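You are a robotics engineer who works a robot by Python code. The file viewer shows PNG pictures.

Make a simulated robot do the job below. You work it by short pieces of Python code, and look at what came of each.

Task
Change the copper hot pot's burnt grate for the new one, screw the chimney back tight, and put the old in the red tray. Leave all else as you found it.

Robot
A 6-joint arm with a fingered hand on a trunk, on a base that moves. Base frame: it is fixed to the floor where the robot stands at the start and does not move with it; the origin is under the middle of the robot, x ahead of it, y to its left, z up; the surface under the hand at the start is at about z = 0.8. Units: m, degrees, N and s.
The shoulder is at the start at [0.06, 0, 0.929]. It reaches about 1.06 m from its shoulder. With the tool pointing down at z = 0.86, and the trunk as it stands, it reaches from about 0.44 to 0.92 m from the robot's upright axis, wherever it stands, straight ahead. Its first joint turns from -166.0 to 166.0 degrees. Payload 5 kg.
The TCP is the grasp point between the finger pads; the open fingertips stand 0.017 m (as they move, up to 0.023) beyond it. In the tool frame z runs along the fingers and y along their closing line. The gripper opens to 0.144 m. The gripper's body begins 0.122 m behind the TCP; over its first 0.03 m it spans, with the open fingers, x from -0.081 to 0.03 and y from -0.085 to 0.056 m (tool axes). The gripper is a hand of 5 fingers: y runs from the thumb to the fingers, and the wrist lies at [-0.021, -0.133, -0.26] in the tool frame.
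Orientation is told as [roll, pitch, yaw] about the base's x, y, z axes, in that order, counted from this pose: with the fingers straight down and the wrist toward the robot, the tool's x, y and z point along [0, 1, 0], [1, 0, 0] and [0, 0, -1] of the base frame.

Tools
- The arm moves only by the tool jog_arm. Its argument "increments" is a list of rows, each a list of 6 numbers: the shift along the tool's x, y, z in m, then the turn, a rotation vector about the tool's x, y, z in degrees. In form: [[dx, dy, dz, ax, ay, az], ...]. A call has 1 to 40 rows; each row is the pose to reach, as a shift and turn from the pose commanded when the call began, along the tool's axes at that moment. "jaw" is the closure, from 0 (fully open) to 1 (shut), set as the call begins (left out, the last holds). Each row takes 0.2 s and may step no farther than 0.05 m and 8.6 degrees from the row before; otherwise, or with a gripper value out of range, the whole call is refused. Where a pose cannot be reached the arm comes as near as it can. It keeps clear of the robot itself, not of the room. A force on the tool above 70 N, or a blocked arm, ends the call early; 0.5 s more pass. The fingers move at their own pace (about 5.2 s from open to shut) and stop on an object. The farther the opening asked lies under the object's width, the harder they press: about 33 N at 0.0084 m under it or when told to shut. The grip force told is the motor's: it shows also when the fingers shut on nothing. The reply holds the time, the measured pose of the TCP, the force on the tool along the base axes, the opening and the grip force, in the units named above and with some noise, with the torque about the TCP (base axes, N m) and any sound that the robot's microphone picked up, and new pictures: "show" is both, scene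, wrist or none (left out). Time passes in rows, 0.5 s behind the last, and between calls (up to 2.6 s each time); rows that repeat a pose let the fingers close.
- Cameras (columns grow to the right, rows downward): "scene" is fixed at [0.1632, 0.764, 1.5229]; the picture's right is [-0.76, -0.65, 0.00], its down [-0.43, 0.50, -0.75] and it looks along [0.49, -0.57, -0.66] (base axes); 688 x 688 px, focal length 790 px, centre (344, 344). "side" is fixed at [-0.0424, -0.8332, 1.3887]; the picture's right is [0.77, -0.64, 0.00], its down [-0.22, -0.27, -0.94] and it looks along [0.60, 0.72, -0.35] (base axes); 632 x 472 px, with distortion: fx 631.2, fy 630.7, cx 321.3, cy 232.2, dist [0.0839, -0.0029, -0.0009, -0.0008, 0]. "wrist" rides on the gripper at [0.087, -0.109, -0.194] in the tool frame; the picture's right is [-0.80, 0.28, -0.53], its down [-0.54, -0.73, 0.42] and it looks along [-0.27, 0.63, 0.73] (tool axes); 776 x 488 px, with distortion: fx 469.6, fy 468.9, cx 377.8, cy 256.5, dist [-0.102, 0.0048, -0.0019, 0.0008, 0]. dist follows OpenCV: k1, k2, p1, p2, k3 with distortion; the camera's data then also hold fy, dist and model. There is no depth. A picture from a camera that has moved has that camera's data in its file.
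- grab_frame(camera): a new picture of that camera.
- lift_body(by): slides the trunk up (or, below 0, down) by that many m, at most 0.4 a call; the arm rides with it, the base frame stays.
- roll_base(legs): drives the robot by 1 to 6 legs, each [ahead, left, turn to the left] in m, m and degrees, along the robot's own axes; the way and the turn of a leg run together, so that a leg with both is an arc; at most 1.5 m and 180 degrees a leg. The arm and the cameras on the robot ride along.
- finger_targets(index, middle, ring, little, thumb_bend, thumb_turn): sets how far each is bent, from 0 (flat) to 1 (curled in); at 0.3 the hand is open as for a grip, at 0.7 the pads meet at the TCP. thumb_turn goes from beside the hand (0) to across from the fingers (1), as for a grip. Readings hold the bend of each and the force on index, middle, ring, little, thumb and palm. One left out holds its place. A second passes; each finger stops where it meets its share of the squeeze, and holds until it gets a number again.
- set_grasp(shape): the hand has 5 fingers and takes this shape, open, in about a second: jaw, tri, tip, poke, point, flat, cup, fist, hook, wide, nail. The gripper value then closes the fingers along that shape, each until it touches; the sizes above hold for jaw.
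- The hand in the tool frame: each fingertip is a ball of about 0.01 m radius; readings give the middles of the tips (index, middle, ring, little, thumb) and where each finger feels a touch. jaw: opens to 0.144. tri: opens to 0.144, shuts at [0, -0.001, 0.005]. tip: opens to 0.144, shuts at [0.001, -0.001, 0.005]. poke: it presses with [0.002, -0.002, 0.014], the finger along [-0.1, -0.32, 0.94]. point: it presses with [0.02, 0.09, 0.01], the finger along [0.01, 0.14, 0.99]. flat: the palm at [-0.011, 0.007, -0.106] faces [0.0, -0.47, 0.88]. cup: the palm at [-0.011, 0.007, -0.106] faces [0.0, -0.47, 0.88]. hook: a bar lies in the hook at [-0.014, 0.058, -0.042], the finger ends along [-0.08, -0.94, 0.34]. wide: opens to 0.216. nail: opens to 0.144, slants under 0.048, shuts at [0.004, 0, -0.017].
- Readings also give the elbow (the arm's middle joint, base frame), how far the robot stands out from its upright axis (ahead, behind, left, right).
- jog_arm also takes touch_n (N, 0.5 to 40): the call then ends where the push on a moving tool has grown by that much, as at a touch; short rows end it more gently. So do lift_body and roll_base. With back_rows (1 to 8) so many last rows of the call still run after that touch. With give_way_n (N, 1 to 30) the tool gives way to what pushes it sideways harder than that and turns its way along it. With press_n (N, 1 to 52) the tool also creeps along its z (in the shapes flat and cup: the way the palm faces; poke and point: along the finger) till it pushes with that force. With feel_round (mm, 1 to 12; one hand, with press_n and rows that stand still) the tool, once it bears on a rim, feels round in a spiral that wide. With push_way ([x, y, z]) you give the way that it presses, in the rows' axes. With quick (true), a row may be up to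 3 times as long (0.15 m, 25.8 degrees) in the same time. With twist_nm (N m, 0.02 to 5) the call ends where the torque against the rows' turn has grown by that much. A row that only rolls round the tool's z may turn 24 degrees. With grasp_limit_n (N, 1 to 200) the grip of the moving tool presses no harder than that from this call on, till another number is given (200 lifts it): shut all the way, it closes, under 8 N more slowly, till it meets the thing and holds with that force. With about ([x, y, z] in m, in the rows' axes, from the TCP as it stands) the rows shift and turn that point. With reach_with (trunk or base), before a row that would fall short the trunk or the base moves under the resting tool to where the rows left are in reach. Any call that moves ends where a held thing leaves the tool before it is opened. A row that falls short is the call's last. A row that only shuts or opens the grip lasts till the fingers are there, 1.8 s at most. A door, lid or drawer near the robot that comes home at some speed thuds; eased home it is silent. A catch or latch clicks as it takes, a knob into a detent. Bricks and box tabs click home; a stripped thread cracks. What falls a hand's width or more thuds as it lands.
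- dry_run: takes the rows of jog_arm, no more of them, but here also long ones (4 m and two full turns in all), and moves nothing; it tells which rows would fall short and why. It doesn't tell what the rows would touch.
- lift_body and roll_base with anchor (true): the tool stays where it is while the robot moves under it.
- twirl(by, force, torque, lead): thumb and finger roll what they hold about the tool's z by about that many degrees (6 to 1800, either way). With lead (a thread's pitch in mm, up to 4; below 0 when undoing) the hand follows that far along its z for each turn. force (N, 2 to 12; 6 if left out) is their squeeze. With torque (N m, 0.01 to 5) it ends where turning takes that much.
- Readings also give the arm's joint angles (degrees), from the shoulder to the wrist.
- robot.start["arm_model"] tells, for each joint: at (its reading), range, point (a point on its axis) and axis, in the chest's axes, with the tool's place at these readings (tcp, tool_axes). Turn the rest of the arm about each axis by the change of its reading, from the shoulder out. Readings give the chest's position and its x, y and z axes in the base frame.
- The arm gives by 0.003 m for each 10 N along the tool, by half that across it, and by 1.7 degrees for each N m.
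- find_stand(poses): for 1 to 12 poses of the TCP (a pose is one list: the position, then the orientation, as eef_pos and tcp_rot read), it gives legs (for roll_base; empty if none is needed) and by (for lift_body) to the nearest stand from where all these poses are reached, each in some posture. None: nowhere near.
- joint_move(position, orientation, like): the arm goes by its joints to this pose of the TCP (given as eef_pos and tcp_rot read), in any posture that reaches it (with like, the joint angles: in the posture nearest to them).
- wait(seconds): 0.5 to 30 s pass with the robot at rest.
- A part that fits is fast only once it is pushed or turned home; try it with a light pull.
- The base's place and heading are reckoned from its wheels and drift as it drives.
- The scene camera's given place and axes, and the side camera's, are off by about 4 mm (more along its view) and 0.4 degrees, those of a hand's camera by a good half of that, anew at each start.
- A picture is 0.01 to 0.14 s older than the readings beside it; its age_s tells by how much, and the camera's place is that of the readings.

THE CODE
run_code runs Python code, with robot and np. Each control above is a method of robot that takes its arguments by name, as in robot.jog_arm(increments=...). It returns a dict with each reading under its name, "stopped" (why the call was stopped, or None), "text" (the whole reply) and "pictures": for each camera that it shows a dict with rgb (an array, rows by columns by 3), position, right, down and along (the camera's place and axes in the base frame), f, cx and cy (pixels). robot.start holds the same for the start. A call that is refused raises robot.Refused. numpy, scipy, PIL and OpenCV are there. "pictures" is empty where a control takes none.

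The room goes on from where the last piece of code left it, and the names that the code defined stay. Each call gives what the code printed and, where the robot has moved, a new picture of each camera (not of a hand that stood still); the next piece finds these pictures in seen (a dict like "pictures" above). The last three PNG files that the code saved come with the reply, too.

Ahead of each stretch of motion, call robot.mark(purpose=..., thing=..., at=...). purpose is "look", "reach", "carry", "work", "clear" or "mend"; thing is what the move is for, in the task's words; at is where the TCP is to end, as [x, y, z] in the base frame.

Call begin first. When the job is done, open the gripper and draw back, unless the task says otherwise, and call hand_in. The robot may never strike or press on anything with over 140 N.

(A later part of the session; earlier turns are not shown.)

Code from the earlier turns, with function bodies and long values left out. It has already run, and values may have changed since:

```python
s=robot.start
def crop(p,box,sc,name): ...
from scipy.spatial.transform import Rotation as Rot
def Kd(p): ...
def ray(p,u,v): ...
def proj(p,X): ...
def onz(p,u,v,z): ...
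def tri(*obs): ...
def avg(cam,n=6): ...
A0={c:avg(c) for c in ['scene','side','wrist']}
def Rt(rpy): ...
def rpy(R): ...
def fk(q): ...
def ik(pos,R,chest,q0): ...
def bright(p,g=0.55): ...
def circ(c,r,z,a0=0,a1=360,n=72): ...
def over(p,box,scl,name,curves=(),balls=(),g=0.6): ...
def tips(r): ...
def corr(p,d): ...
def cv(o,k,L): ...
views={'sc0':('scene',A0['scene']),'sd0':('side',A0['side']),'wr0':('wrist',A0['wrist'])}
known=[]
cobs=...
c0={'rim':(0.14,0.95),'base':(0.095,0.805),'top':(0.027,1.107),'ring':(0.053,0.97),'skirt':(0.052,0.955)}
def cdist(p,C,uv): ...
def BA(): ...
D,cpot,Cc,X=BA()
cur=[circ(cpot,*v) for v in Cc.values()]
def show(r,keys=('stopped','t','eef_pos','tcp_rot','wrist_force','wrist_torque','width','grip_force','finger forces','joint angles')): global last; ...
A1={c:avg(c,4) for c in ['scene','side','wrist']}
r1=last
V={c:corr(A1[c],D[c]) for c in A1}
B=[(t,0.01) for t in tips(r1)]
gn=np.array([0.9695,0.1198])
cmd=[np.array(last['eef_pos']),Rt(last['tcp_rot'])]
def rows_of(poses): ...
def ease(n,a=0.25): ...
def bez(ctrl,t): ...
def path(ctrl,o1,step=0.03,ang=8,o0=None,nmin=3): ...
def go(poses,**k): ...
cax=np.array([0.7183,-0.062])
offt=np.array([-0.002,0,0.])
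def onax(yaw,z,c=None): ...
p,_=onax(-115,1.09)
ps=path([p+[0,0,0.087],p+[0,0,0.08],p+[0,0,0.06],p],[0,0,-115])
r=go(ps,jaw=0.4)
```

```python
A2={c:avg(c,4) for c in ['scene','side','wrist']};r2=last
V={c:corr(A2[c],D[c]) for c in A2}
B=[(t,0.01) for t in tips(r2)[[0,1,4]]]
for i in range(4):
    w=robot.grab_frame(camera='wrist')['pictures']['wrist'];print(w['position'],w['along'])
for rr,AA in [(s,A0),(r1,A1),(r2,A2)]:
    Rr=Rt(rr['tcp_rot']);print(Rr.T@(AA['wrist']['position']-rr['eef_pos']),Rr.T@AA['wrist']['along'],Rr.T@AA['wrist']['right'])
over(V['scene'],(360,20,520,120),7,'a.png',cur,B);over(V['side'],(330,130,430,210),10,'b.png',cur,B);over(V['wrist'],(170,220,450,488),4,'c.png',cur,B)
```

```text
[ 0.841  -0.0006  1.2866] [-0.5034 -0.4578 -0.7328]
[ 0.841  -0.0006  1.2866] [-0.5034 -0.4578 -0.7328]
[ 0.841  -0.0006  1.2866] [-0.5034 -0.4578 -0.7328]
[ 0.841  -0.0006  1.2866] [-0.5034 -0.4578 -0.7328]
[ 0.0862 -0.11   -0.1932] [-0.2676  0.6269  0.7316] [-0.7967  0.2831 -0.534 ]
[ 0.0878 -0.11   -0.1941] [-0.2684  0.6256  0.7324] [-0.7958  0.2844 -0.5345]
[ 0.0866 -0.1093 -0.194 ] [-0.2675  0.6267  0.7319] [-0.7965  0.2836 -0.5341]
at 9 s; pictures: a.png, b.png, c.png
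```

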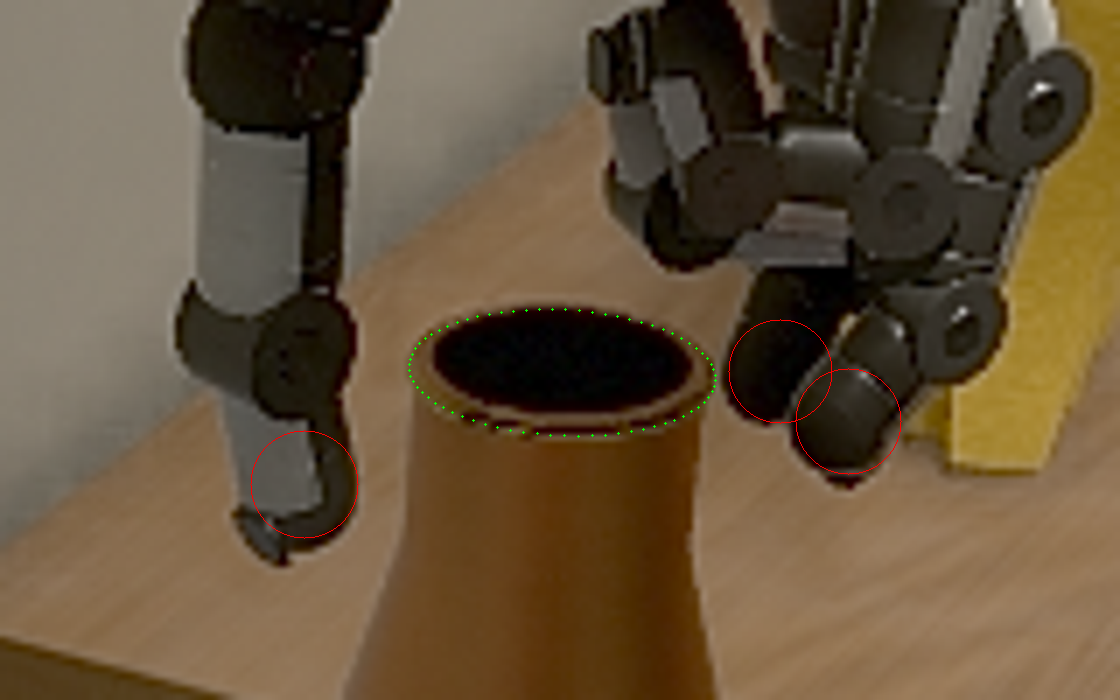

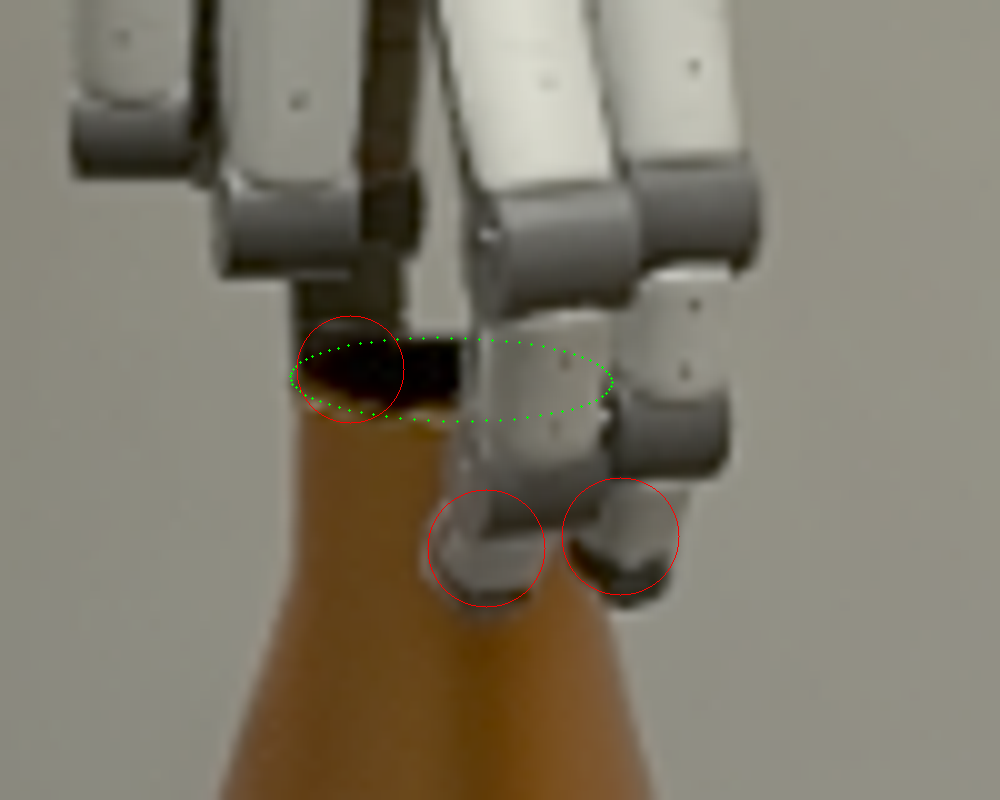

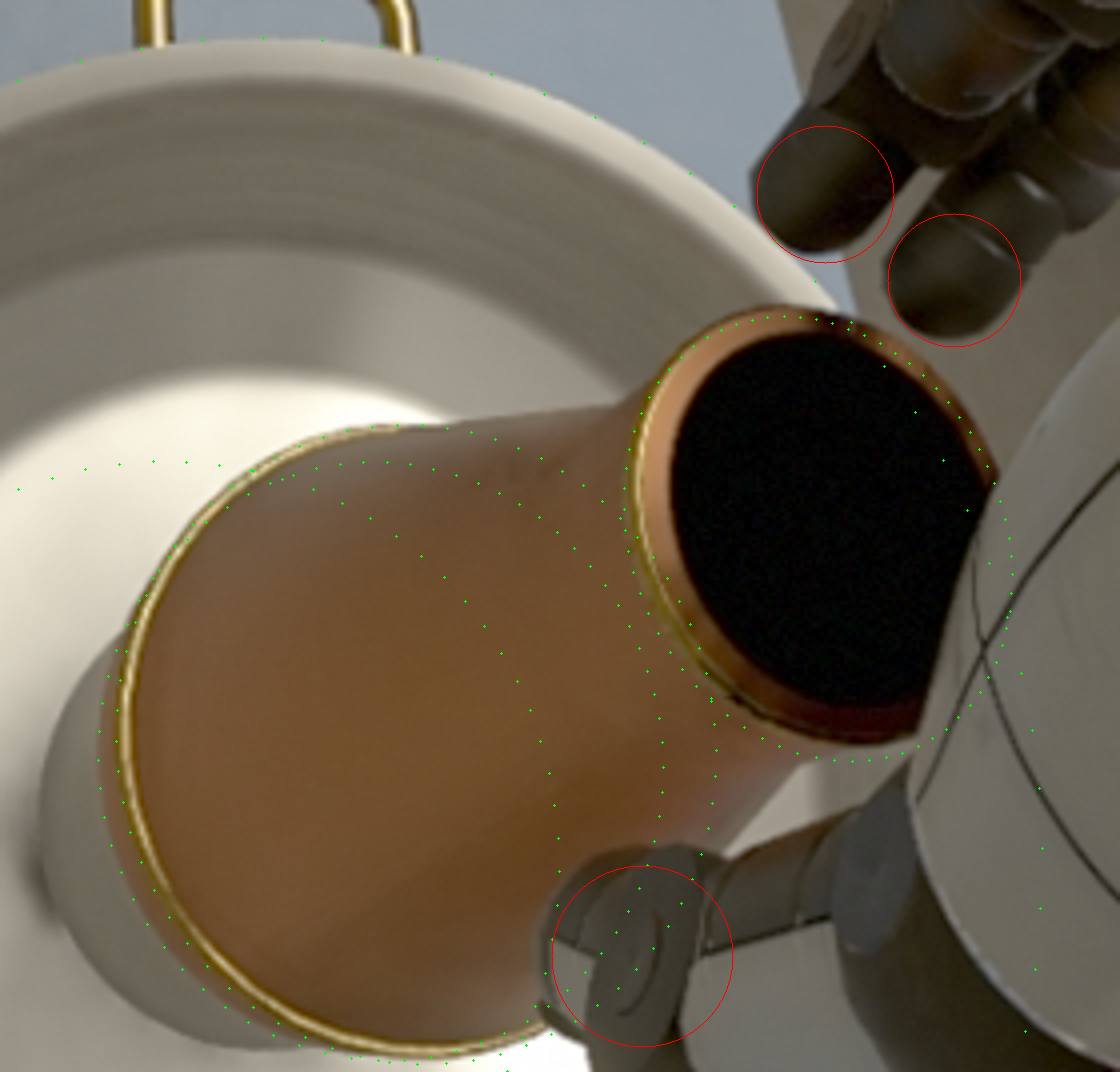

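```python
campos_t=np.array([0.087,-0.1094,-0.1939])
Rs=[]
for rr,AA in [(s,A0),(r1,A1),(r2,A2)]:
    Rs.append(Rt(rr['tcp_rot']).T@Kd(AA['wrist'])[2].T)
camR_t=Rot.from_matrix(np.array(Rs)).mean().as_matrix()
def toolpose(w=None):
    w=w or robot.grab_frame(camera='wrist')['pictures']['wrist']
    R=Rot.from_matrix(Kd(w)[2].T).as_matrix()@camR_t.T
    return np.array(w['position'])-R@campos_t,R
for AA in (A0,A1,A2):
    p_,R_=toolpose(AA['wrist']);print(p_,rpy(R_))
views['wr1']=('wrist',A1['wrist']);views['wr2']=('wrist',A2['wrist'])
def tips2(r,w):
    p_,R_=toolpose(w);return p_+np.array(r['fingertips'])@R_.T
T1=tips2(r1,A1['wrist']);T2=tips2(r2,A2['wrist'])
known=[k for k in known if k[0]!='wr0']
for i,uv in zip((0,1,2,4),cv((360,0),6,[(195,209),(271,177),(339,115),(948,415)])): known.append(('sc0',T1[i],uv,0.8))
for i,uv in zip((0,1,2,4),cv((255,80),8,[(735,313),(813,333),(885,320),(175,410)])): known.append(('sd0',T1[i],uv,0.8))
for i,uv in zip((0,1,4),cv((360,20),7,[(843,421),(778,374),(303,492)])): known.append(('sc0',T2[i],uv,0.8))
for i,uv in zip((0,1),cv((330,130),10,[(620,540),(480,552)])): known.append(('sd0',T2[i],uv,1))
for i,uv in zip((0,1),cv((170,220),4,[(818,186),(949,273)])): known.append(('wr2',T2[i],uv,1.2))
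cobs['rim']+=[('wr1',cv((140,150),4,[(680,443),(196,960),(400,540),(1000,556),(262,1300)])),('wr2',np.r_[cv((170,220),4,[(270,38),(600,116),(20,74),(780,248)]),[[46.5,420],[90,299]]])]
cobs['ring']+=[('wr1',cv((140,150),4,[(610,950),(660,1100),(800,1187)])),('wr2',cv((170,220),4,[(125,720),(420,1052),(240,482),(200,935),(380,431)]))]
cobs['skirt']+=[('wr1',cv((140,150),4,[(581,960),(640,1120)])),('wr2',cv((170,220),4,[(98,740),(135,890)]))]
cobs['top']+=[('wr2',cv((170,220),4,[(630,490),(790,305),(940,385),(680,352),(850,745),(690,655)]))]
c0['hole']=(0.023,1.102)
cobs['hole']=[('wr2',cv((170,220),4,[(671,480),(805,333),(860,708),(735,645),(715,372),(935,405)])),('sc0',cv((360,20),7,[(432,355),(694,366),(560,306),(565,413)])),('sd0',cv((255,80),8,[(853,692),(1068,698),(960,723),(960,668)])),('wr1',cv((140,150),4,[(1052,770),(1100,700)]))]
D,cpot,Cc,X=BA();print(D,cpot,Cc,X,sep='\n')
p_,R_=toolpose();print('axis in tool',R_.T@(np.r_[cpot,1.1]-p_))
```

```text
[0.5379 0.0142 1.0569] [ 0.0295 -0.0432 -0.0146]
[0.6484 0.0173 1.1772] [-0.0478  0.1637  0.2062]
[ 0.7168 -0.0638  1.0924] [   0.2183   -0.0205 -114.7917]
rms 1.805575819718016 12.340381486649363
sd [0.0003 0.0003 0.0004 0.0007 0.0006 0.0014 0.0002 0.0006]
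{'scene': array([-0.0032,  0.0017,  0.0029,  0.006 , -0.0005,  0.0069]), 'side': array([ 0.0014, -0.0019,  0.0078,  0.0022,  0.001 , -0.0023]), 'wrist': array([ 0.0009,  0.0026, -0.004 , -0.0047, -0.0009,  0.0035])}
[ 0.717  -0.0621]
{'rim': array([0.1435, 0.9585]), 'base': array([0.0987, 0.8079]), 'top': array([0.0278, 1.1013]), 'ring': array([0.0546, 0.9721]), 'skirt': array([0.0546, 0.9546]), 'hole': array([0.0235, 1.1031])}
{'card': array([0.6433, 0.2577, 0.8047]), 't1': array([ 1.132 , -0.2916,  0.8022]), 't2': array([ 0.5296, -0.4068,  0.8023]), 'knob': array([0.9662, 0.1202, 0.8913])}
axis in tool [-0.0005 -0.0016 -0.0076]
at 9 s; pictures: none, as the robot has not moved
```

```python
cax=np.array([0.7175,-0.0627]);offt=np.array([0,0.0,0.])
cmd[:]=list(toolpose())
def show(r):
    global last; last=r
    skip=('elbow','trunk travel','robot x','stands out','chest axes','shape')
    print('\n'.join(l for l in r['text'].split('\n') if not l.startswith(skip)))
    p_,R_=toolpose();print('pose',p_,rpy(R_).round(2),'stopped:',r['stopped']);print()
p,R=onax(-115,1.087)
ps=path([p],[0,0,-115])+[(p,R)]*2
r=go(ps,jaw=1)
```

```text
t: 11.0
eef_pos: [0.7203, -0.063, 1.0851]
tcp_rot: [-0.2, 0.0, -115.4]
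wrist_force: [-0.8, -1.8, -0.1]
mean force: [-0.1, 0.02, -0.47]
wrist_torque: [0.0, 0.01, -0.02]
width: 0.0492
grip_force: 0.0
bend: [0.57, 0.57, 0.95, 0.96, 0.55, 1.0]
finger forces: [0.4, 1.3, 0.1, 0.0, 0.1, 0.1]
fingertips: [[0.0121, 0.0321, 0.0057], [-0.0117, 0.0333, 0.0064], [-0.0348, -0.0103, -0.0777], [-0.0512, -0.0118, -0.0873], [-0.0003, -0.0378, 0.0043]]
touch: [[0.0094, 0.0236, 0.006], [-0.0112, 0.0247, 0.0061], -, -, -]
joint angles: [-6.2, 23.7, 0.0, 73.1, -78.0, 129.1, 73.4]
joints allow a turn about the tool's z of: [20.0, -220.0]
chest position: [0.1132, 0.0006, 1.0497]
pose [ 0.7181 -0.0636  1.0858] [  -0.36   -0.05 -115.33] stopped: None
at 11 s; pictures: scene, wrist, side
```

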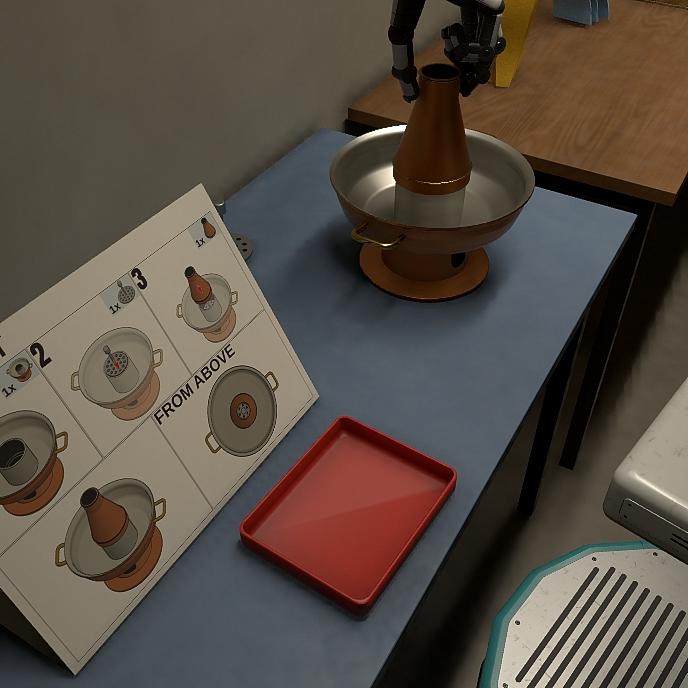

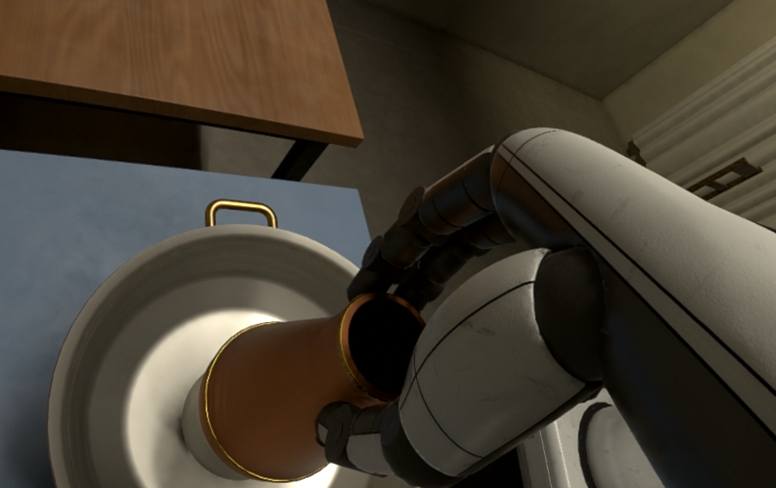

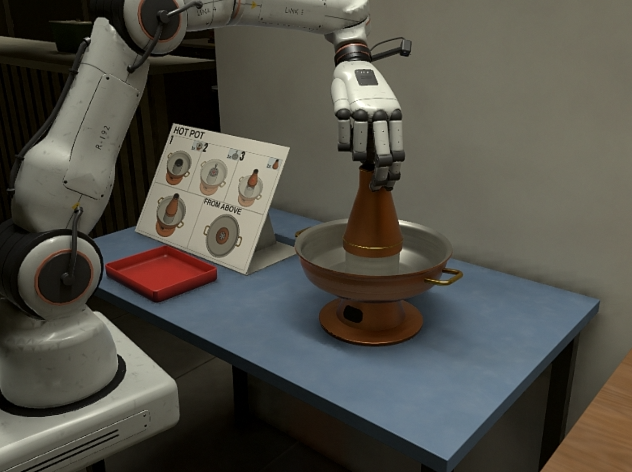

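```python
p_,R_=toolpose();print(p_,rpy(R_))
r=robot.wait(seconds=0.6);show(r)
```

```text
[ 0.7181 -0.0636  1.0858] [  -0.3637   -0.0506 -115.3337]
t: 11.6
eef_pos: [0.7207, -0.0621, 1.0849]
tcp_rot: [-0.4, -0.1, -115.3]
wrist_force: [0.6, -0.8, -0.7]
mean force: [-0.53, -1.02, 0.27]
wrist_torque: [0.0, 0.0, -0.02]
width: 0.0441
grip_force: 33.0
bend: [0.59, 0.58, 0.97, 0.98, 0.57, 1.0]
finger forces: [14.6, 14.7, 0.0, 0.0, 29.5, 0.0]
fingertips: [[0.0126, 0.0297, 0.0049], [-0.0137, 0.032, 0.0046], [-0.0345, -0.0101, -0.0824], [-0.0511, -0.0121, -0.0923], [0.0007, -0.0339, 0.0034]]
touch: [[0.01, 0.0232, 0.0041], [-0.0106, 0.0244, 0.005], -, -, [-0.0002, -0.0265, 0.0041]]
joint angles: [-6.2, 23.8, 0.0, 73.1, -78.0, 129.1, 73.5]
chest position: [0.1133, 0.0006, 1.0497]
pose [ 0.7196 -0.063   1.0848] [  -0.31   -0.07 -115.34] stopped: None
at 12 s; pictures: scene, wrist, side
```

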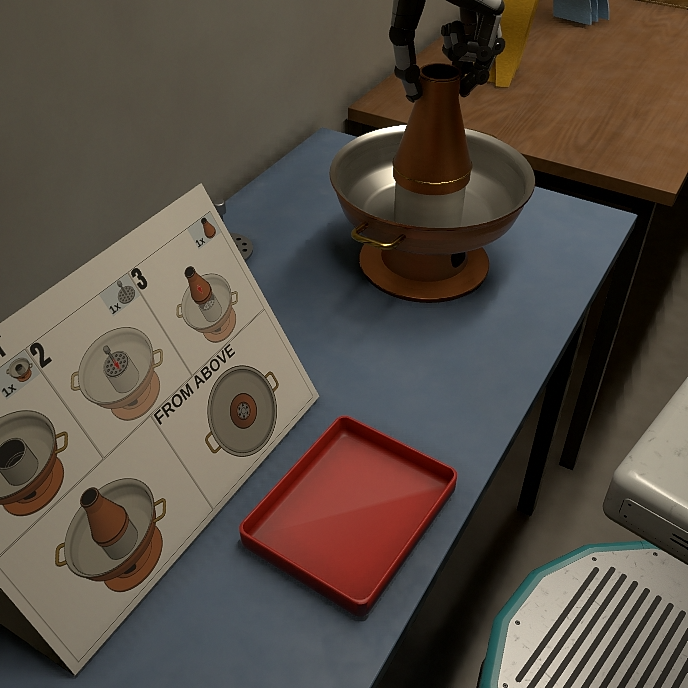

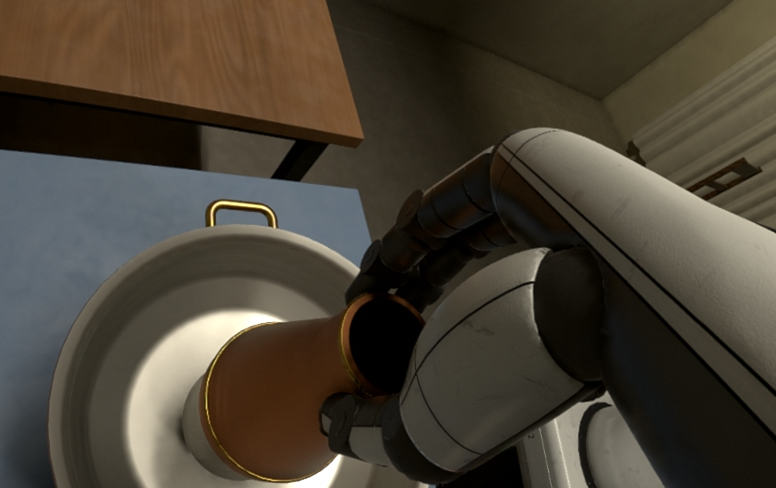

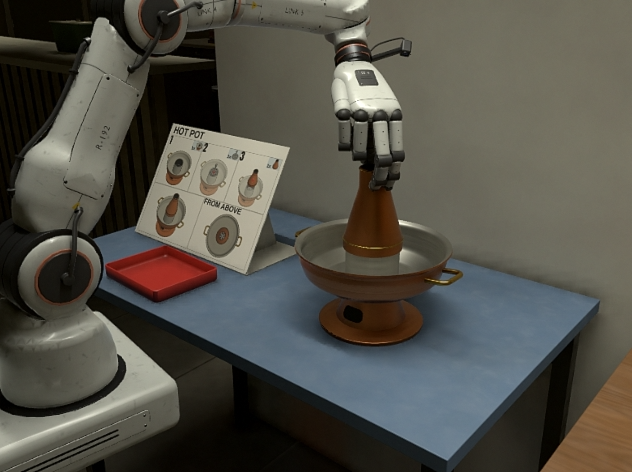

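```python
cax=np.array([0.7184,-0.062])
cmd[:]=[np.array([0.7199,-0.0626,1.085]),Rt([-0.3,-0.05,-115.3])]
def meas(r=None):
    r=r or last;p_,R_=toolpose()
    return (p_+np.array(r['eef_pos']))/2,Rot.from_matrix(np.array([R_,Rt(r['tcp_rot'])])).mean().as_matrix()
def turn(angs,pitch=0.003):
    c=np.r_[cax,0];out=[]
    for a in angs:
        Rz=Rot.from_euler('z',a,degrees=True).as_matrix()
        out.append((c+Rz@(cmd[0]-c)+[0,0,pitch*a/360],Rz@cmd[1]))
    return out
robot.mark(purpose='work',thing='chimney',at=[0.7184,-0.062,1.087])
cmd_before=list(cmd)
r=go(turn(np.cumsum([1,1,1,1,1.5,1.5,2,2,2,3,3,3,3])),twist_nm=0.5)
```

```text
t: 15.4
eef_pos: [0.7215, -0.0629, 1.0855]
tcp_rot: [-0.2, -0.2, -90.1]
wrist_force: [3.9, -3.3, 0.1]
wrist_torque: [-0.2, -0.01, -0.02]
width: 0.04
grip_force: 32.9
bend: [0.59, 0.57, 1.0, 1.0, 0.6, 1.0]
finger forces: [14.5, 21.0, 0.0, 0.1, 31.4, 0.0]
fingertips: [[0.0133, 0.0288, 0.0046], [-0.0109, 0.0329, 0.0066], [-0.0366, -0.0061, -0.0929], [-0.0528, -0.0075, -0.1004], [-0.0032, -0.0341, 0.0043]]
touch: [[0.0106, 0.0235, 0.0053], [-0.0109, 0.0261, 0.0059], -, -, [-0.0039, -0.026, 0.0037]]
joint angles: [-7.6, 13.9, 0.0, 86.5, -69.8, 104.7, 69.6]
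joints allow a turn about the tool's z of: [50.0, -190.0]
chest position: [0.1134, 0.0003, 1.0497]
pose [ 0.72   -0.0627  1.0849] [ -0.23  -0.12 -90.11] stopped: None
at 15 s; pictures: scene, wrist, side
```

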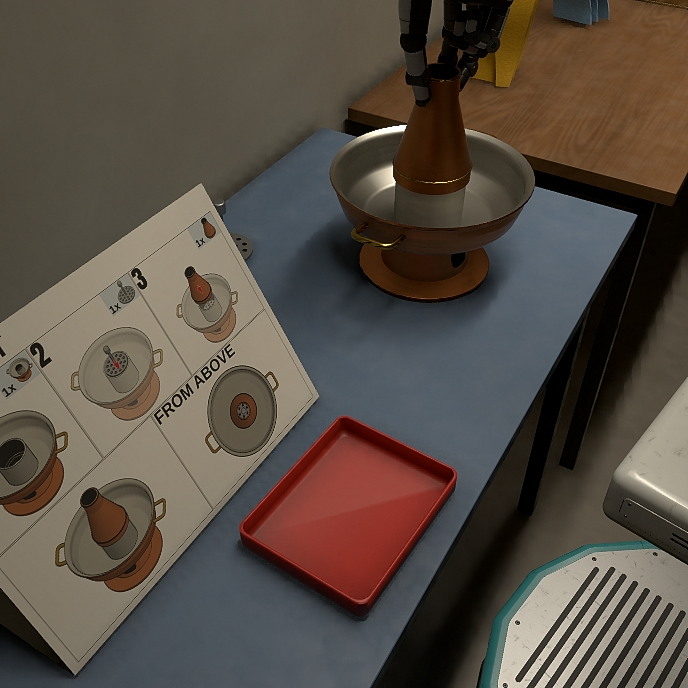

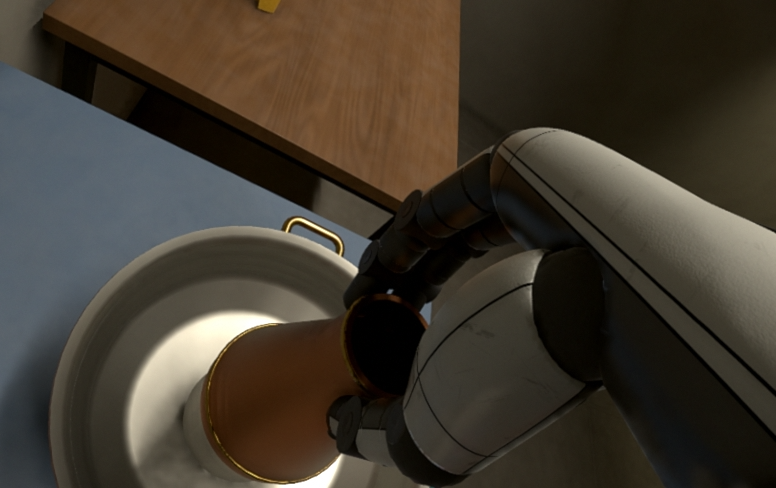

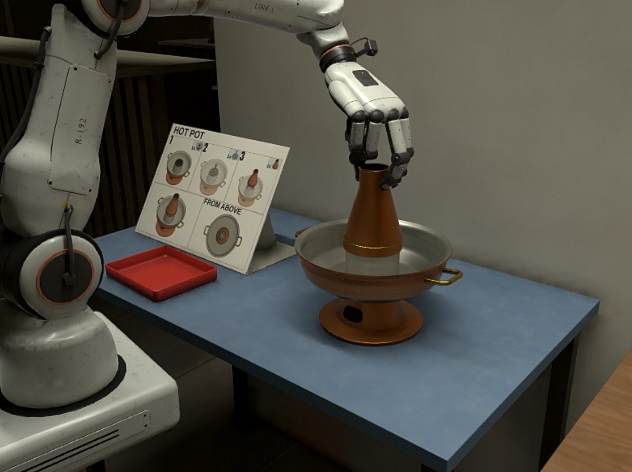

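```python
def sturn(total,pitch=0.003,shift=(0,0,0),rate=8):
    n=max(3,int(np.ceil(abs(total)/rate/0.85)));e=ease(n,0.15)
    ps=turn(e*total,pitch)
    return [(p+Rot.from_euler('z',a*total,degrees=True).apply(np.array(shift,float))*min(1,(i+1)/3),R) for i,((p,R),a) in enumerate(zip(ps,e))]
r=go(sturn(175,pitch=0.004,shift=(0.0003,-0.0005,0)),twist_nm=0.5)
```

```text
t: 20.8
eef_pos: [0.7172, -0.0627, 1.0884]
tcp_rot: [-0.6, -0.2, 84.6]
wrist_force: [-0.3, -0.9, 1.8]
wrist_torque: [-0.03, -0.01, -0.05]
width: 0.04
grip_force: 33.1
bend: [0.59, 0.58, 1.0, 1.0, 0.57, 1.0]
finger forces: [16.4, 16.3, 0.0, 0.0, 32.1, 0.0]
fingertips: [[0.0118, 0.03, 0.0062], [-0.0119, 0.0308, 0.0071], [-0.0366, -0.0061, -0.0929], [-0.0528, -0.0075, -0.1004], [0.0005, -0.0333, 0.004]]
touch: [[0.0101, 0.0234, 0.006], [-0.0117, 0.0241, 0.0052], -, -, [0.0005, -0.0267, 0.0045]]
joint angles: [19.9, 22.6, 0.0, 74.4, -1.0, 113.0, -143.2]
joints allow a turn about the tool's z of: [220.0, -20.0]
chest position: [0.1129, 0.0005, 1.049]
pose [ 0.7162 -0.062   1.0885] [-0.62 -0.3  84.66] stopped: None
at 21 s; pictures: scene, wrist, side
```

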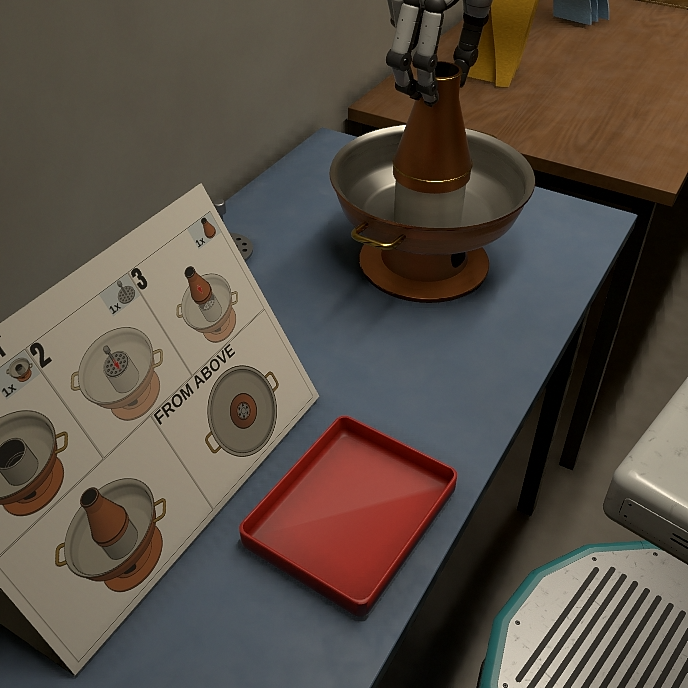

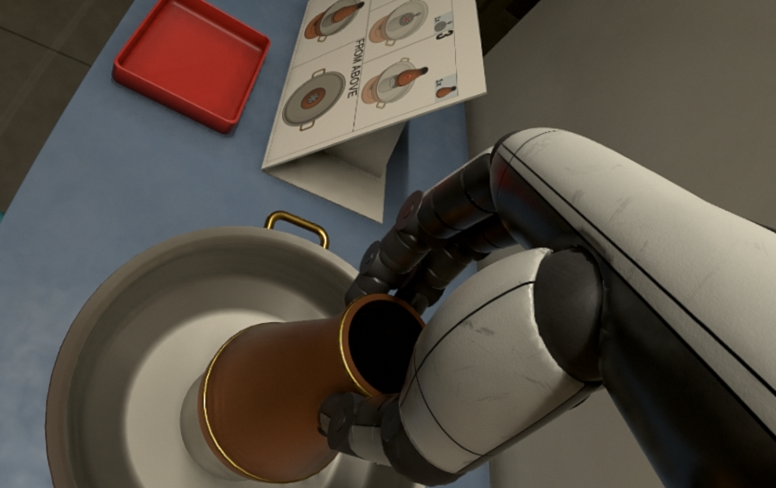

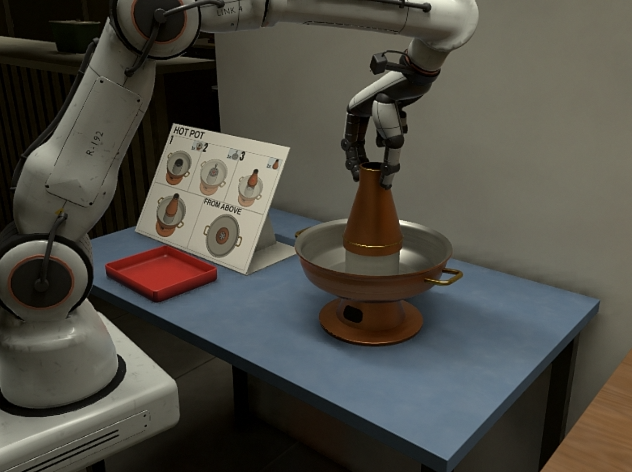

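```python
from scipy.ndimage import map_coordinates
def rise(cam='scene',ref=None):
    ref=ref or A1
    a=avg(cam,3);v=corr(a,D[cam]);az=np.degrees(np.arctan2(*(v['position'][:2]-cax)[::-1]))
    zs=np.arange(0.935,0.99,0.0001);out=[]
    for im in (ref[cam]['f32'],a['f32']):
        g=im[...,2]
        pr=np.array([map_coordinates(g,(proj(v,circ(cax,0.0546,z,az-40,az+40,30))-.5).T[::-1],order=1).mean() for z in zs])
        hi=np.median(pr[:80]);lo=pr.min();out.append(zs[np.argmax(pr<(hi+lo)/2)])
    return round(out[1]-out[0],4),out
print(rise(),rise('side'))
base=list(cmd)
r=go([(cmd[0]+[0,0,d],cmd[1]) for d in (0.0015,0.003,0.0045,0.006)],touch_n=8)
print(rise())
```

```text
(np.float64(0.0027), [np.float64(0.953799999999998), np.float64(0.9564999999999977)]) (np.float64(0.0027), [np.float64(0.953399999999998), np.float64(0.9560999999999977)])
t: 22.2
eef_pos: [0.7169, -0.0626, 1.0886]
tcp_rot: [-0.5, -0.1, 84.5]
wrist_force: [-0.3, -0.1, -3.1]
wrist_torque: [-0.02, 0.04, -0.07]
width: 0.04
grip_force: 32.9
bend: [0.59, 0.58, 1.0, 1.0, 0.57, 1.0]
finger forces: [15.3, 16.5, 0.1, 0.0, 31.7, 0.1]
fingertips: [[0.0116, 0.0291, 0.0061], [-0.0119, 0.0308, 0.0071], [-0.0366, -0.0061, -0.0929], [-0.0528, -0.0075, -0.1004], [0.0005, -0.0333, 0.004]]
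touch: [[0.0098, 0.0238, 0.0062], [-0.0108, 0.0232, 0.0053], -, -, [-0.0011, -0.0271, 0.0034]]
joint angles: [19.9, 22.6, 0.0, 74.4, -1.1, 113.1, -143.0]
joints allow a turn about the tool's z of: [220.0, -20.0]
chest position: [0.1131, 0.0005, 1.049]
stopped in row 4: the force on the tool changed by as much as was asked; the commanded pose now lies on the row's line, as far along as the tool got
pose [ 0.7153 -0.0616  1.0881] [-0.38 -0.17 84.45] stopped: stopped in row 4: the force on the tool changed by as much as was asked; the commanded pose now lies on the row's line, as far along as the tool got

(np.float64(0.0027), [np.float64(0.953799999999998), np.float64(0.9564999999999977)])
at 22 s; pictures: scene, wrist, side
```

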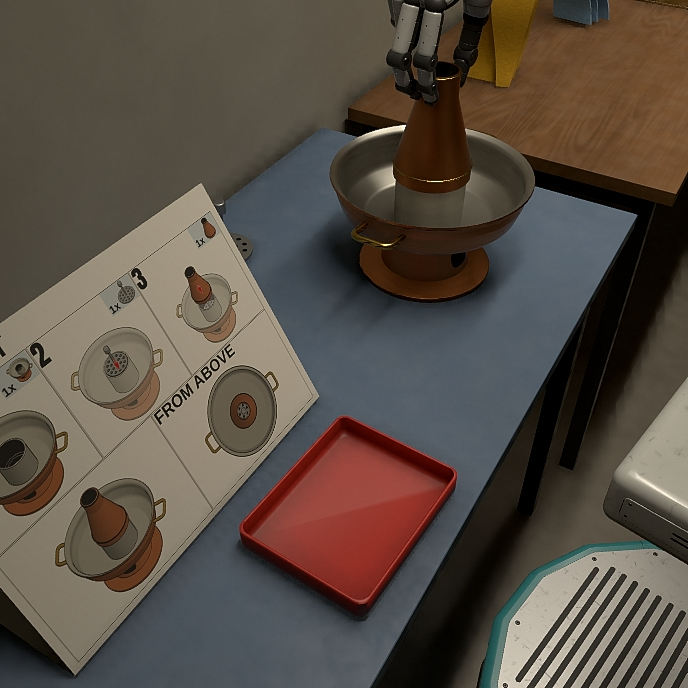

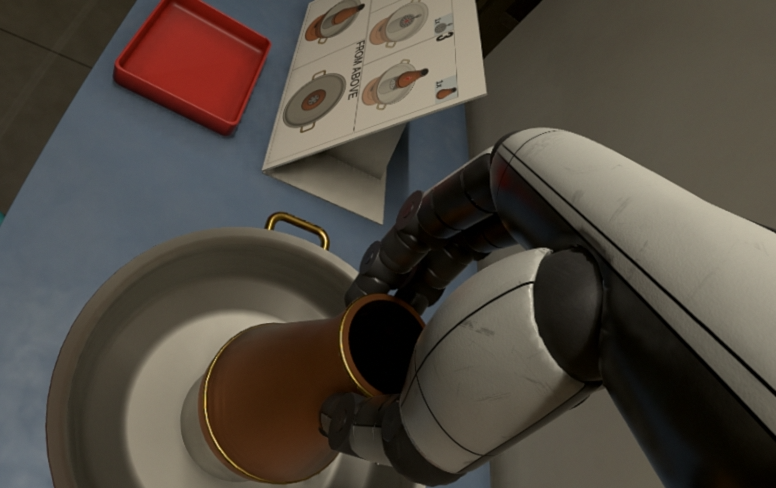

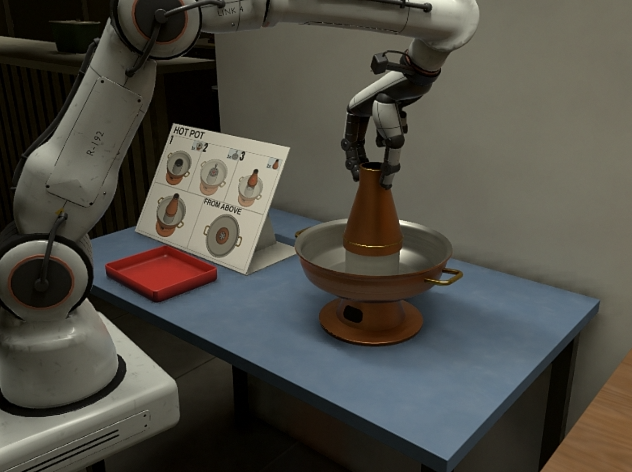

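```python
cmd[:]=[base[0]+[0,0,0.0015],base[1]];print(cmd[0],rpy(cmd[1]))
offt=np.array([-0.0012,-0.0003,0.])
def regrip(yaw,z):
    p,R=onax(yaw,z)
    r=go([tuple(cmd)]*2+path([p],[0,0,yaw]),jaw=0.5)
    if r['stopped']: return r
    return go([tuple(cmd)]*2,jaw=1)
robot.mark(purpose='work',thing='chimney',at=[0.7184,-0.062,1.091])
r=regrip(-115,1.0877)
```

```text
[ 0.7165 -0.0614  1.0887] [-0.3  -0.05 84.7 ]
t: 30.3
eef_pos: [0.7183, -0.0627, 1.0886]
tcp_rot: [0.3, 0.2, -114.9]
wrist_force: [-1.5, 0.0, -0.9]
wrist_torque: [-0.01, -0.05, 0.01]
width: 0.0717
grip_force: 0.1
bend: [0.5, 0.5, 0.95, 0.96, 0.5, 1.0]
finger forces: [0.0, 0.0, 0.0, 0.1, 0.0, 0.0]
fingertips: [[0.0129, 0.0449, 0.0053], [-0.013, 0.0461, 0.006], [-0.0339, -0.0103, -0.0781], [-0.0509, -0.0109, -0.0884], [-0.0003, -0.0487, 0.0046]]
joint angles: [-6.3, 22.8, 0.0, 73.9, -77.4, 128.0, 74.2]
joints allow a turn about the tool's z of: [20.0, -220.0]
chest position: [0.1123, -0.0002, 1.0492]
pose [ 0.717  -0.0644  1.088 ] [   0.33    0.13 -114.82] stopped: None

t: 32.4
eef_pos: [0.7179, -0.0635, 1.0877]
tcp_rot: [0.2, 0.3, -114.7]
wrist_force: [1.5, -1.5, -0.2]
mean force: [-0.18, -0.87, 0.16]
wrist_torque: [0.0, -0.03, 0.05]
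width: 0.0419
grip_force: 32.8
bend: [0.58, 0.59, 1.0, 1.0, 0.57, 1.0]
finger forces: [18.1, 14.1, 0.0, 0.1, 31.3, 0.0]
fingertips: [[0.0122, 0.0312, 0.0055], [-0.0129, 0.0313, 0.0053], [-0.035, -0.0087, -0.0891], [-0.0523, -0.0091, -0.0964], [0.0011, -0.0345, 0.0048]]
touch: [[0.0092, 0.0247, 0.0062], [-0.0107, 0.0239, 0.0049], -, -, [0.0003, -0.0259, 0.0038]]
joint angles: [-6.3, 22.8, 0.0, 74.1, -77.2, 127.6, 74.4]
joints allow a turn about the tool's z of: [20.0, -220.0]
chest position: [0.1125, -0.0004, 1.0491]
pose [ 0.7176 -0.0626  1.0882] [   0.28    0.28 -114.73] stopped: None
at 32 s; pictures: scene, wrist, side
```

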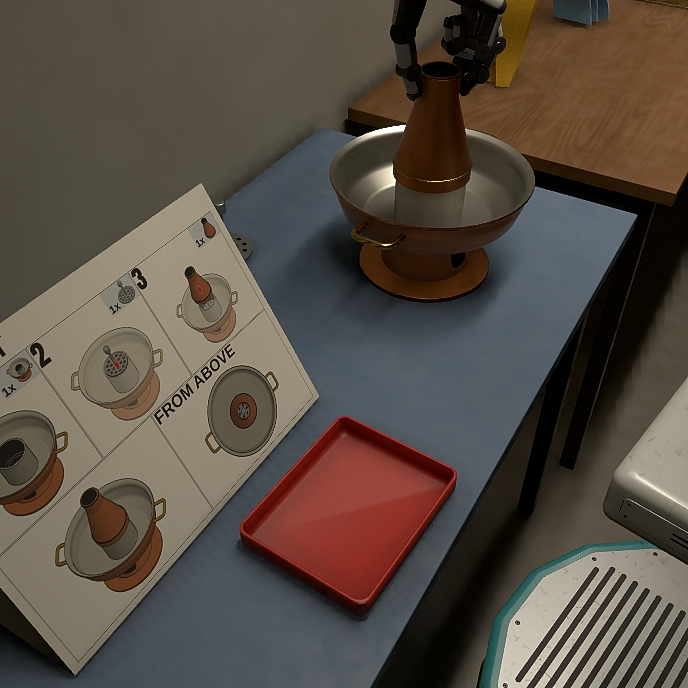

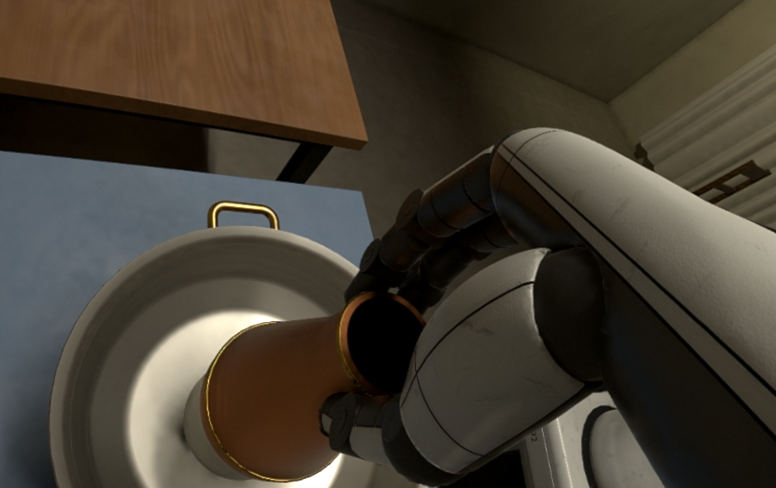

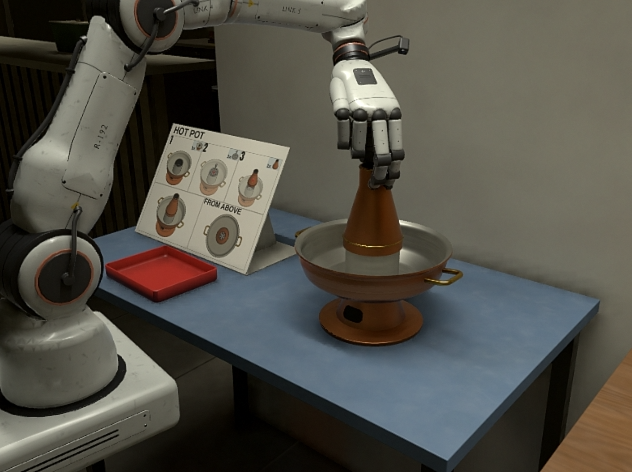

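```python
r=go(sturn(200,pitch=0.005,shift=(0,0,0.0022)),twist_nm=0.5);print(rise(),cmd[0])
```

```text
t: 38.9
eef_pos: [0.7182, -0.0619, 1.091]
tcp_rot: [-0.1, -0.2, 85.0]
wrist_force: [-0.8, 0.6, -6.7]
wrist_torque: [-0.07, 0.03, -0.07]
width: 0.0388
grip_force: 32.6
bend: [0.58, 0.59, 1.0, 1.0, 0.57, 1.0]
finger forces: [15.0, 14.5, 0.0, 0.1, 30.6, 0.0]
fingertips: [[0.014, 0.0299, 0.006], [-0.0134, 0.03, 0.0049], [-0.0362, -0.0053, -0.0928], [-0.0532, -0.0068, -0.1001], [0.0012, -0.0355, 0.0038]]
touch: [[0.0082, 0.025, 0.0054], [-0.0099, 0.0237, 0.0049], -, -, [0.0023, -0.027, 0.0031]]
joint angles: [19.8, 23.2, 0.0, 73.1, -2.0, 114.5, -143.5]
joints allow a turn about the tool's z of: [220.0, -20.0]
chest position: [0.1129, -0.0005, 1.0488]
pose [ 0.7167 -0.0622  1.0902] [-0.12 -0.06 85.01] stopped: None

(np.float64(0.0054), [np.float64(0.953799999999998), np.float64(0.9591999999999974)]) [ 0.7172 -0.0616  1.0927]
at 39 s; pictures: scene, wrist, side
```

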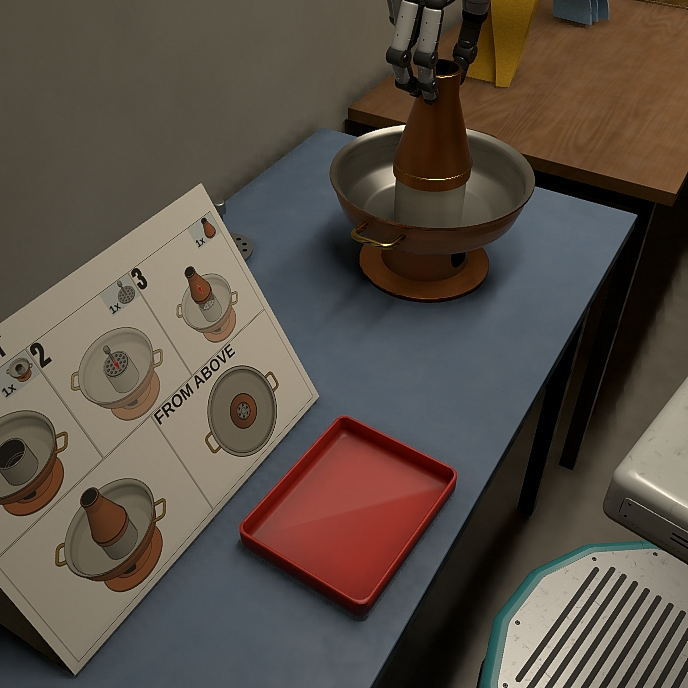

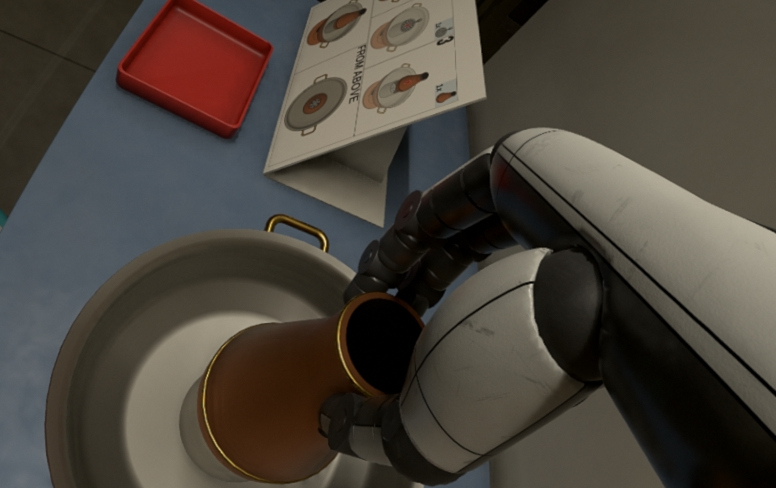

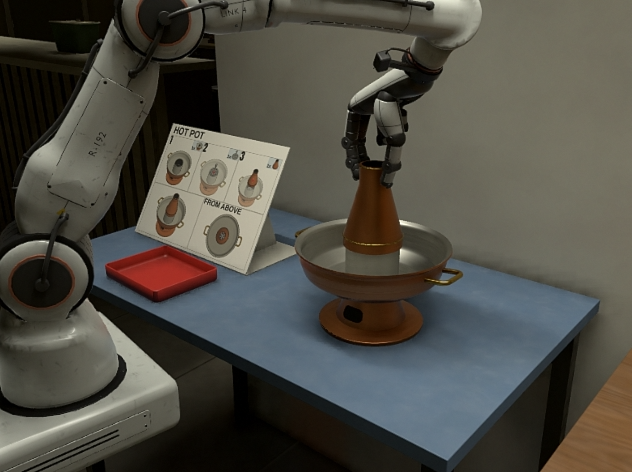

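```python
r=regrip(-115,1.0904)
if not r['stopped'] and r['grip_force']>25:
    r=go(sturn(170,pitch=0.005,shift=(0,0,0.0024)),twist_nm=0.5);print(rise(),cmd[0])
```

```text
t: 48.0
eef_pos: [0.72, -0.0634, 1.0901]
tcp_rot: [0.1, -0.1, -115.2]
wrist_force: [-0.5, -0.8, -0.3]
wrist_torque: [0.02, 0.0, -0.04]
width: 0.0715
grip_force: 0.0
bend: [0.5, 0.5, 0.95, 0.96, 0.49, 1.0]
finger forces: [0.1, 0.0, 0.0, 0.0, 0.1, 0.0]
fingertips: [[0.0121, 0.046, 0.006], [-0.0123, 0.0452, 0.006], [-0.0347, -0.0103, -0.08], [-0.0506, -0.0122, -0.0881], [-0.0002, -0.0466, 0.0039]]
joint angles: [-6.3, 23.2, 0.0, 73.2, -78.1, 129.0, 73.4]
joints allow a turn about the tool's z of: [20.0, -220.0]
chest position: [0.1127, 0.0014, 1.0484]
pose [ 0.7178 -0.0633  1.0896] [   0.08   -0.04 -115.09] stopped: None

t: 50.1
eef_pos: [0.7205, -0.0633, 1.0901]
tcp_rot: [0.1, -0.1, -115.1]
wrist_force: [2.7, 0.2, -0.1]
mean force: [0.55, -0.36, 0.06]
wrist_torque: [0.02, -0.04, 0.03]
width: 0.0426
grip_force: 32.8
bend: [0.59, 0.58, 1.0, 1.0, 0.57, 1.0]
finger forces: [15.1, 14.4, 0.1, 0.0, 31.4, 0.0]
fingertips: [[0.0119, 0.0307, 0.006], [-0.0136, 0.0322, 0.0052], [-0.0351, -0.011, -0.0885], [-0.0514, -0.0092, -0.0958], [0.0, -0.0327, 0.0037]]
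touch: [[0.0092, 0.0231, 0.004], [-0.0095, 0.0265, 0.005], -, -, [-0.0001, -0.0264, 0.0037]]
joint angles: [-6.3, 23.2, 0.0, 73.2, -78.0, 128.8, 73.4]
joints allow a turn about the tool's z of: [20.0, -220.0]
chest position: [0.1129, 0.0014, 1.0484]
pose [ 0.7183 -0.0631  1.0895] [   0.09    0.01 -114.98] stopped: None

t: 55.5
eef_pos: [0.7187, -0.0607, 1.0951]
tcp_rot: [-0.4, -0.1, 55.3]
wrist_force: [-0.3, -0.2, -3.6]
wrist_torque: [-0.02, 0.03, -0.03]
width: 0.0413
grip_force: 33.5
bend: [0.59, 0.58, 1.0, 1.0, 0.57, 1.0]
finger forces: [16.1, 17.2, 0.1, 0.0, 31.4, 0.0]
fingertips: [[0.0119, 0.0307, 0.006], [-0.0136, 0.0322, 0.0052], [-0.0364, -0.0058, -0.0926], [-0.053, -0.0085, -0.0999], [0.0, -0.0327, 0.0037]]
touch: [[0.0084, 0.0232, 0.0044], [-0.0103, 0.0258, 0.0048], -, -, [-0.0008, -0.0262, 0.0037]]
joint angles: [20.7, 11.3, 0.0, 88.7, 12.3, 87.0, -110.3]
joints allow a turn about the tool's z of: [190.0, -50.0]
chest position: [0.1125, 0.0009, 1.0484]
pose [ 0.7182 -0.0615  1.0946] [-0.39 -0.19 55.25] stopped: None

(np.float64(0.0099), [np.float64(0.953799999999998), np.float64(0.9636999999999969)]) [ 0.7176 -0.0611  1.0952]
at 55 s; pictures: scene, wrist, side
```

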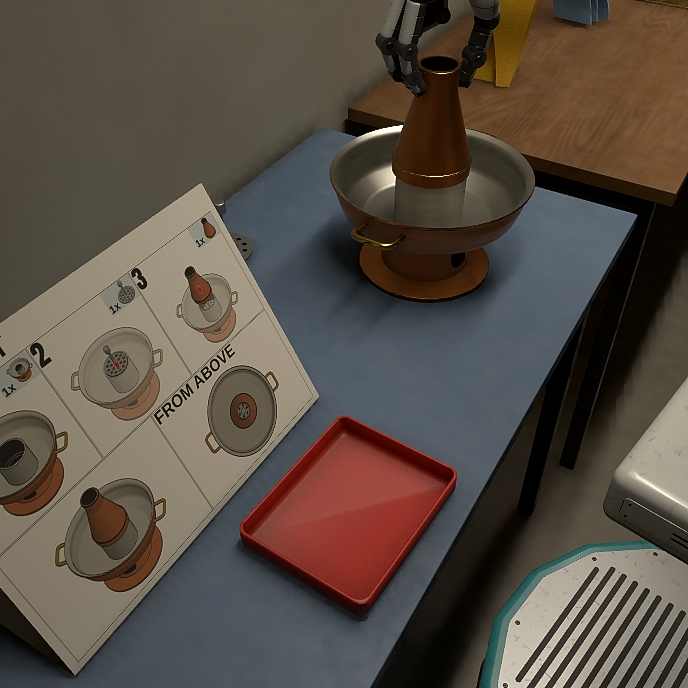

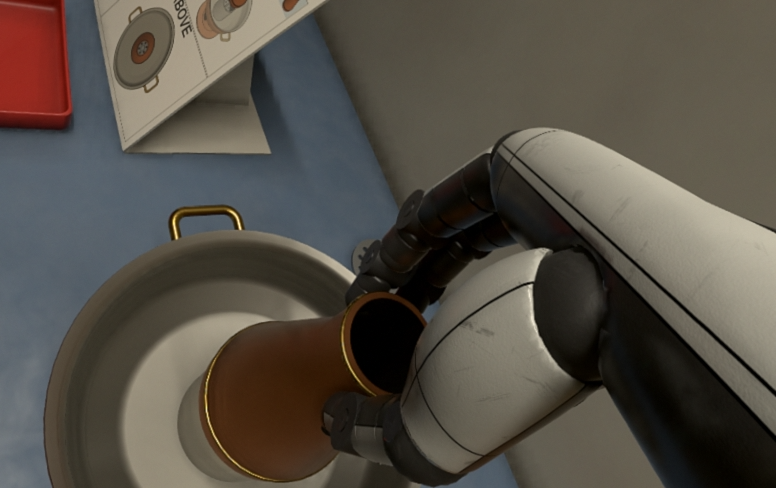

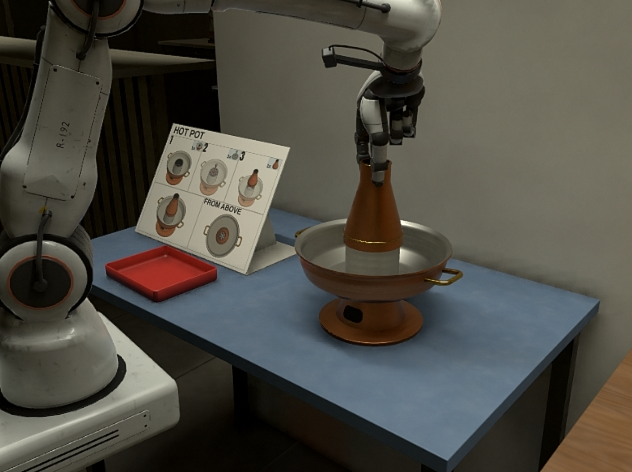

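```python
A3={'wrist':avg('wrist',3)};r3=last;cmd_free=list(cmd)
park=np.array([0.60,-0.29])
robot.mark(purpose='carry',thing='chimney',at=[0.60,-0.29,0.932])
r=go([(cmd[0]+[0,0,d],cmd[1]) for d in np.arange(1,17)*0.005],touch_n=6)
```

```text
t: 59.1
eef_pos: [0.7184, -0.0617, 1.176]
tcp_rot: [-0.4, 0.0, 54.9]
wrist_force: [-0.6, 0.0, -2.9]
wrist_torque: [0.02, 0.0, 0.0]
width: 0.0413
grip_force: 32.7
bend: [0.59, 0.58, 1.0, 1.0, 0.57, 1.0]
finger forces: [15.9, 17.1, 0.0, 0.0, 31.5, 0.0]
fingertips: [[0.0119, 0.0307, 0.006], [-0.0136, 0.0322, 0.0052], [-0.0364, -0.0058, -0.0926], [-0.053, -0.0085, -0.0999], [0.0, -0.0327, 0.0037]]
touch: [[0.0092, 0.0238, 0.0055], [-0.0097, 0.0261, 0.0054], -, -, [-0.0001, -0.0263, 0.0044]]
joint angles: [20.8, 11.6, 0.0, 76.9, 5.8, 98.9, -108.1]
joints allow a turn about the tool's z of: [170.0, -40.0]
chest position: [0.1125, 0.0009, 1.0484]
pose [ 0.7188 -0.0608  1.1753] [-0.3  -0.16 55.05] stopped: None
at 59 s; pictures: scene, wrist, side
```

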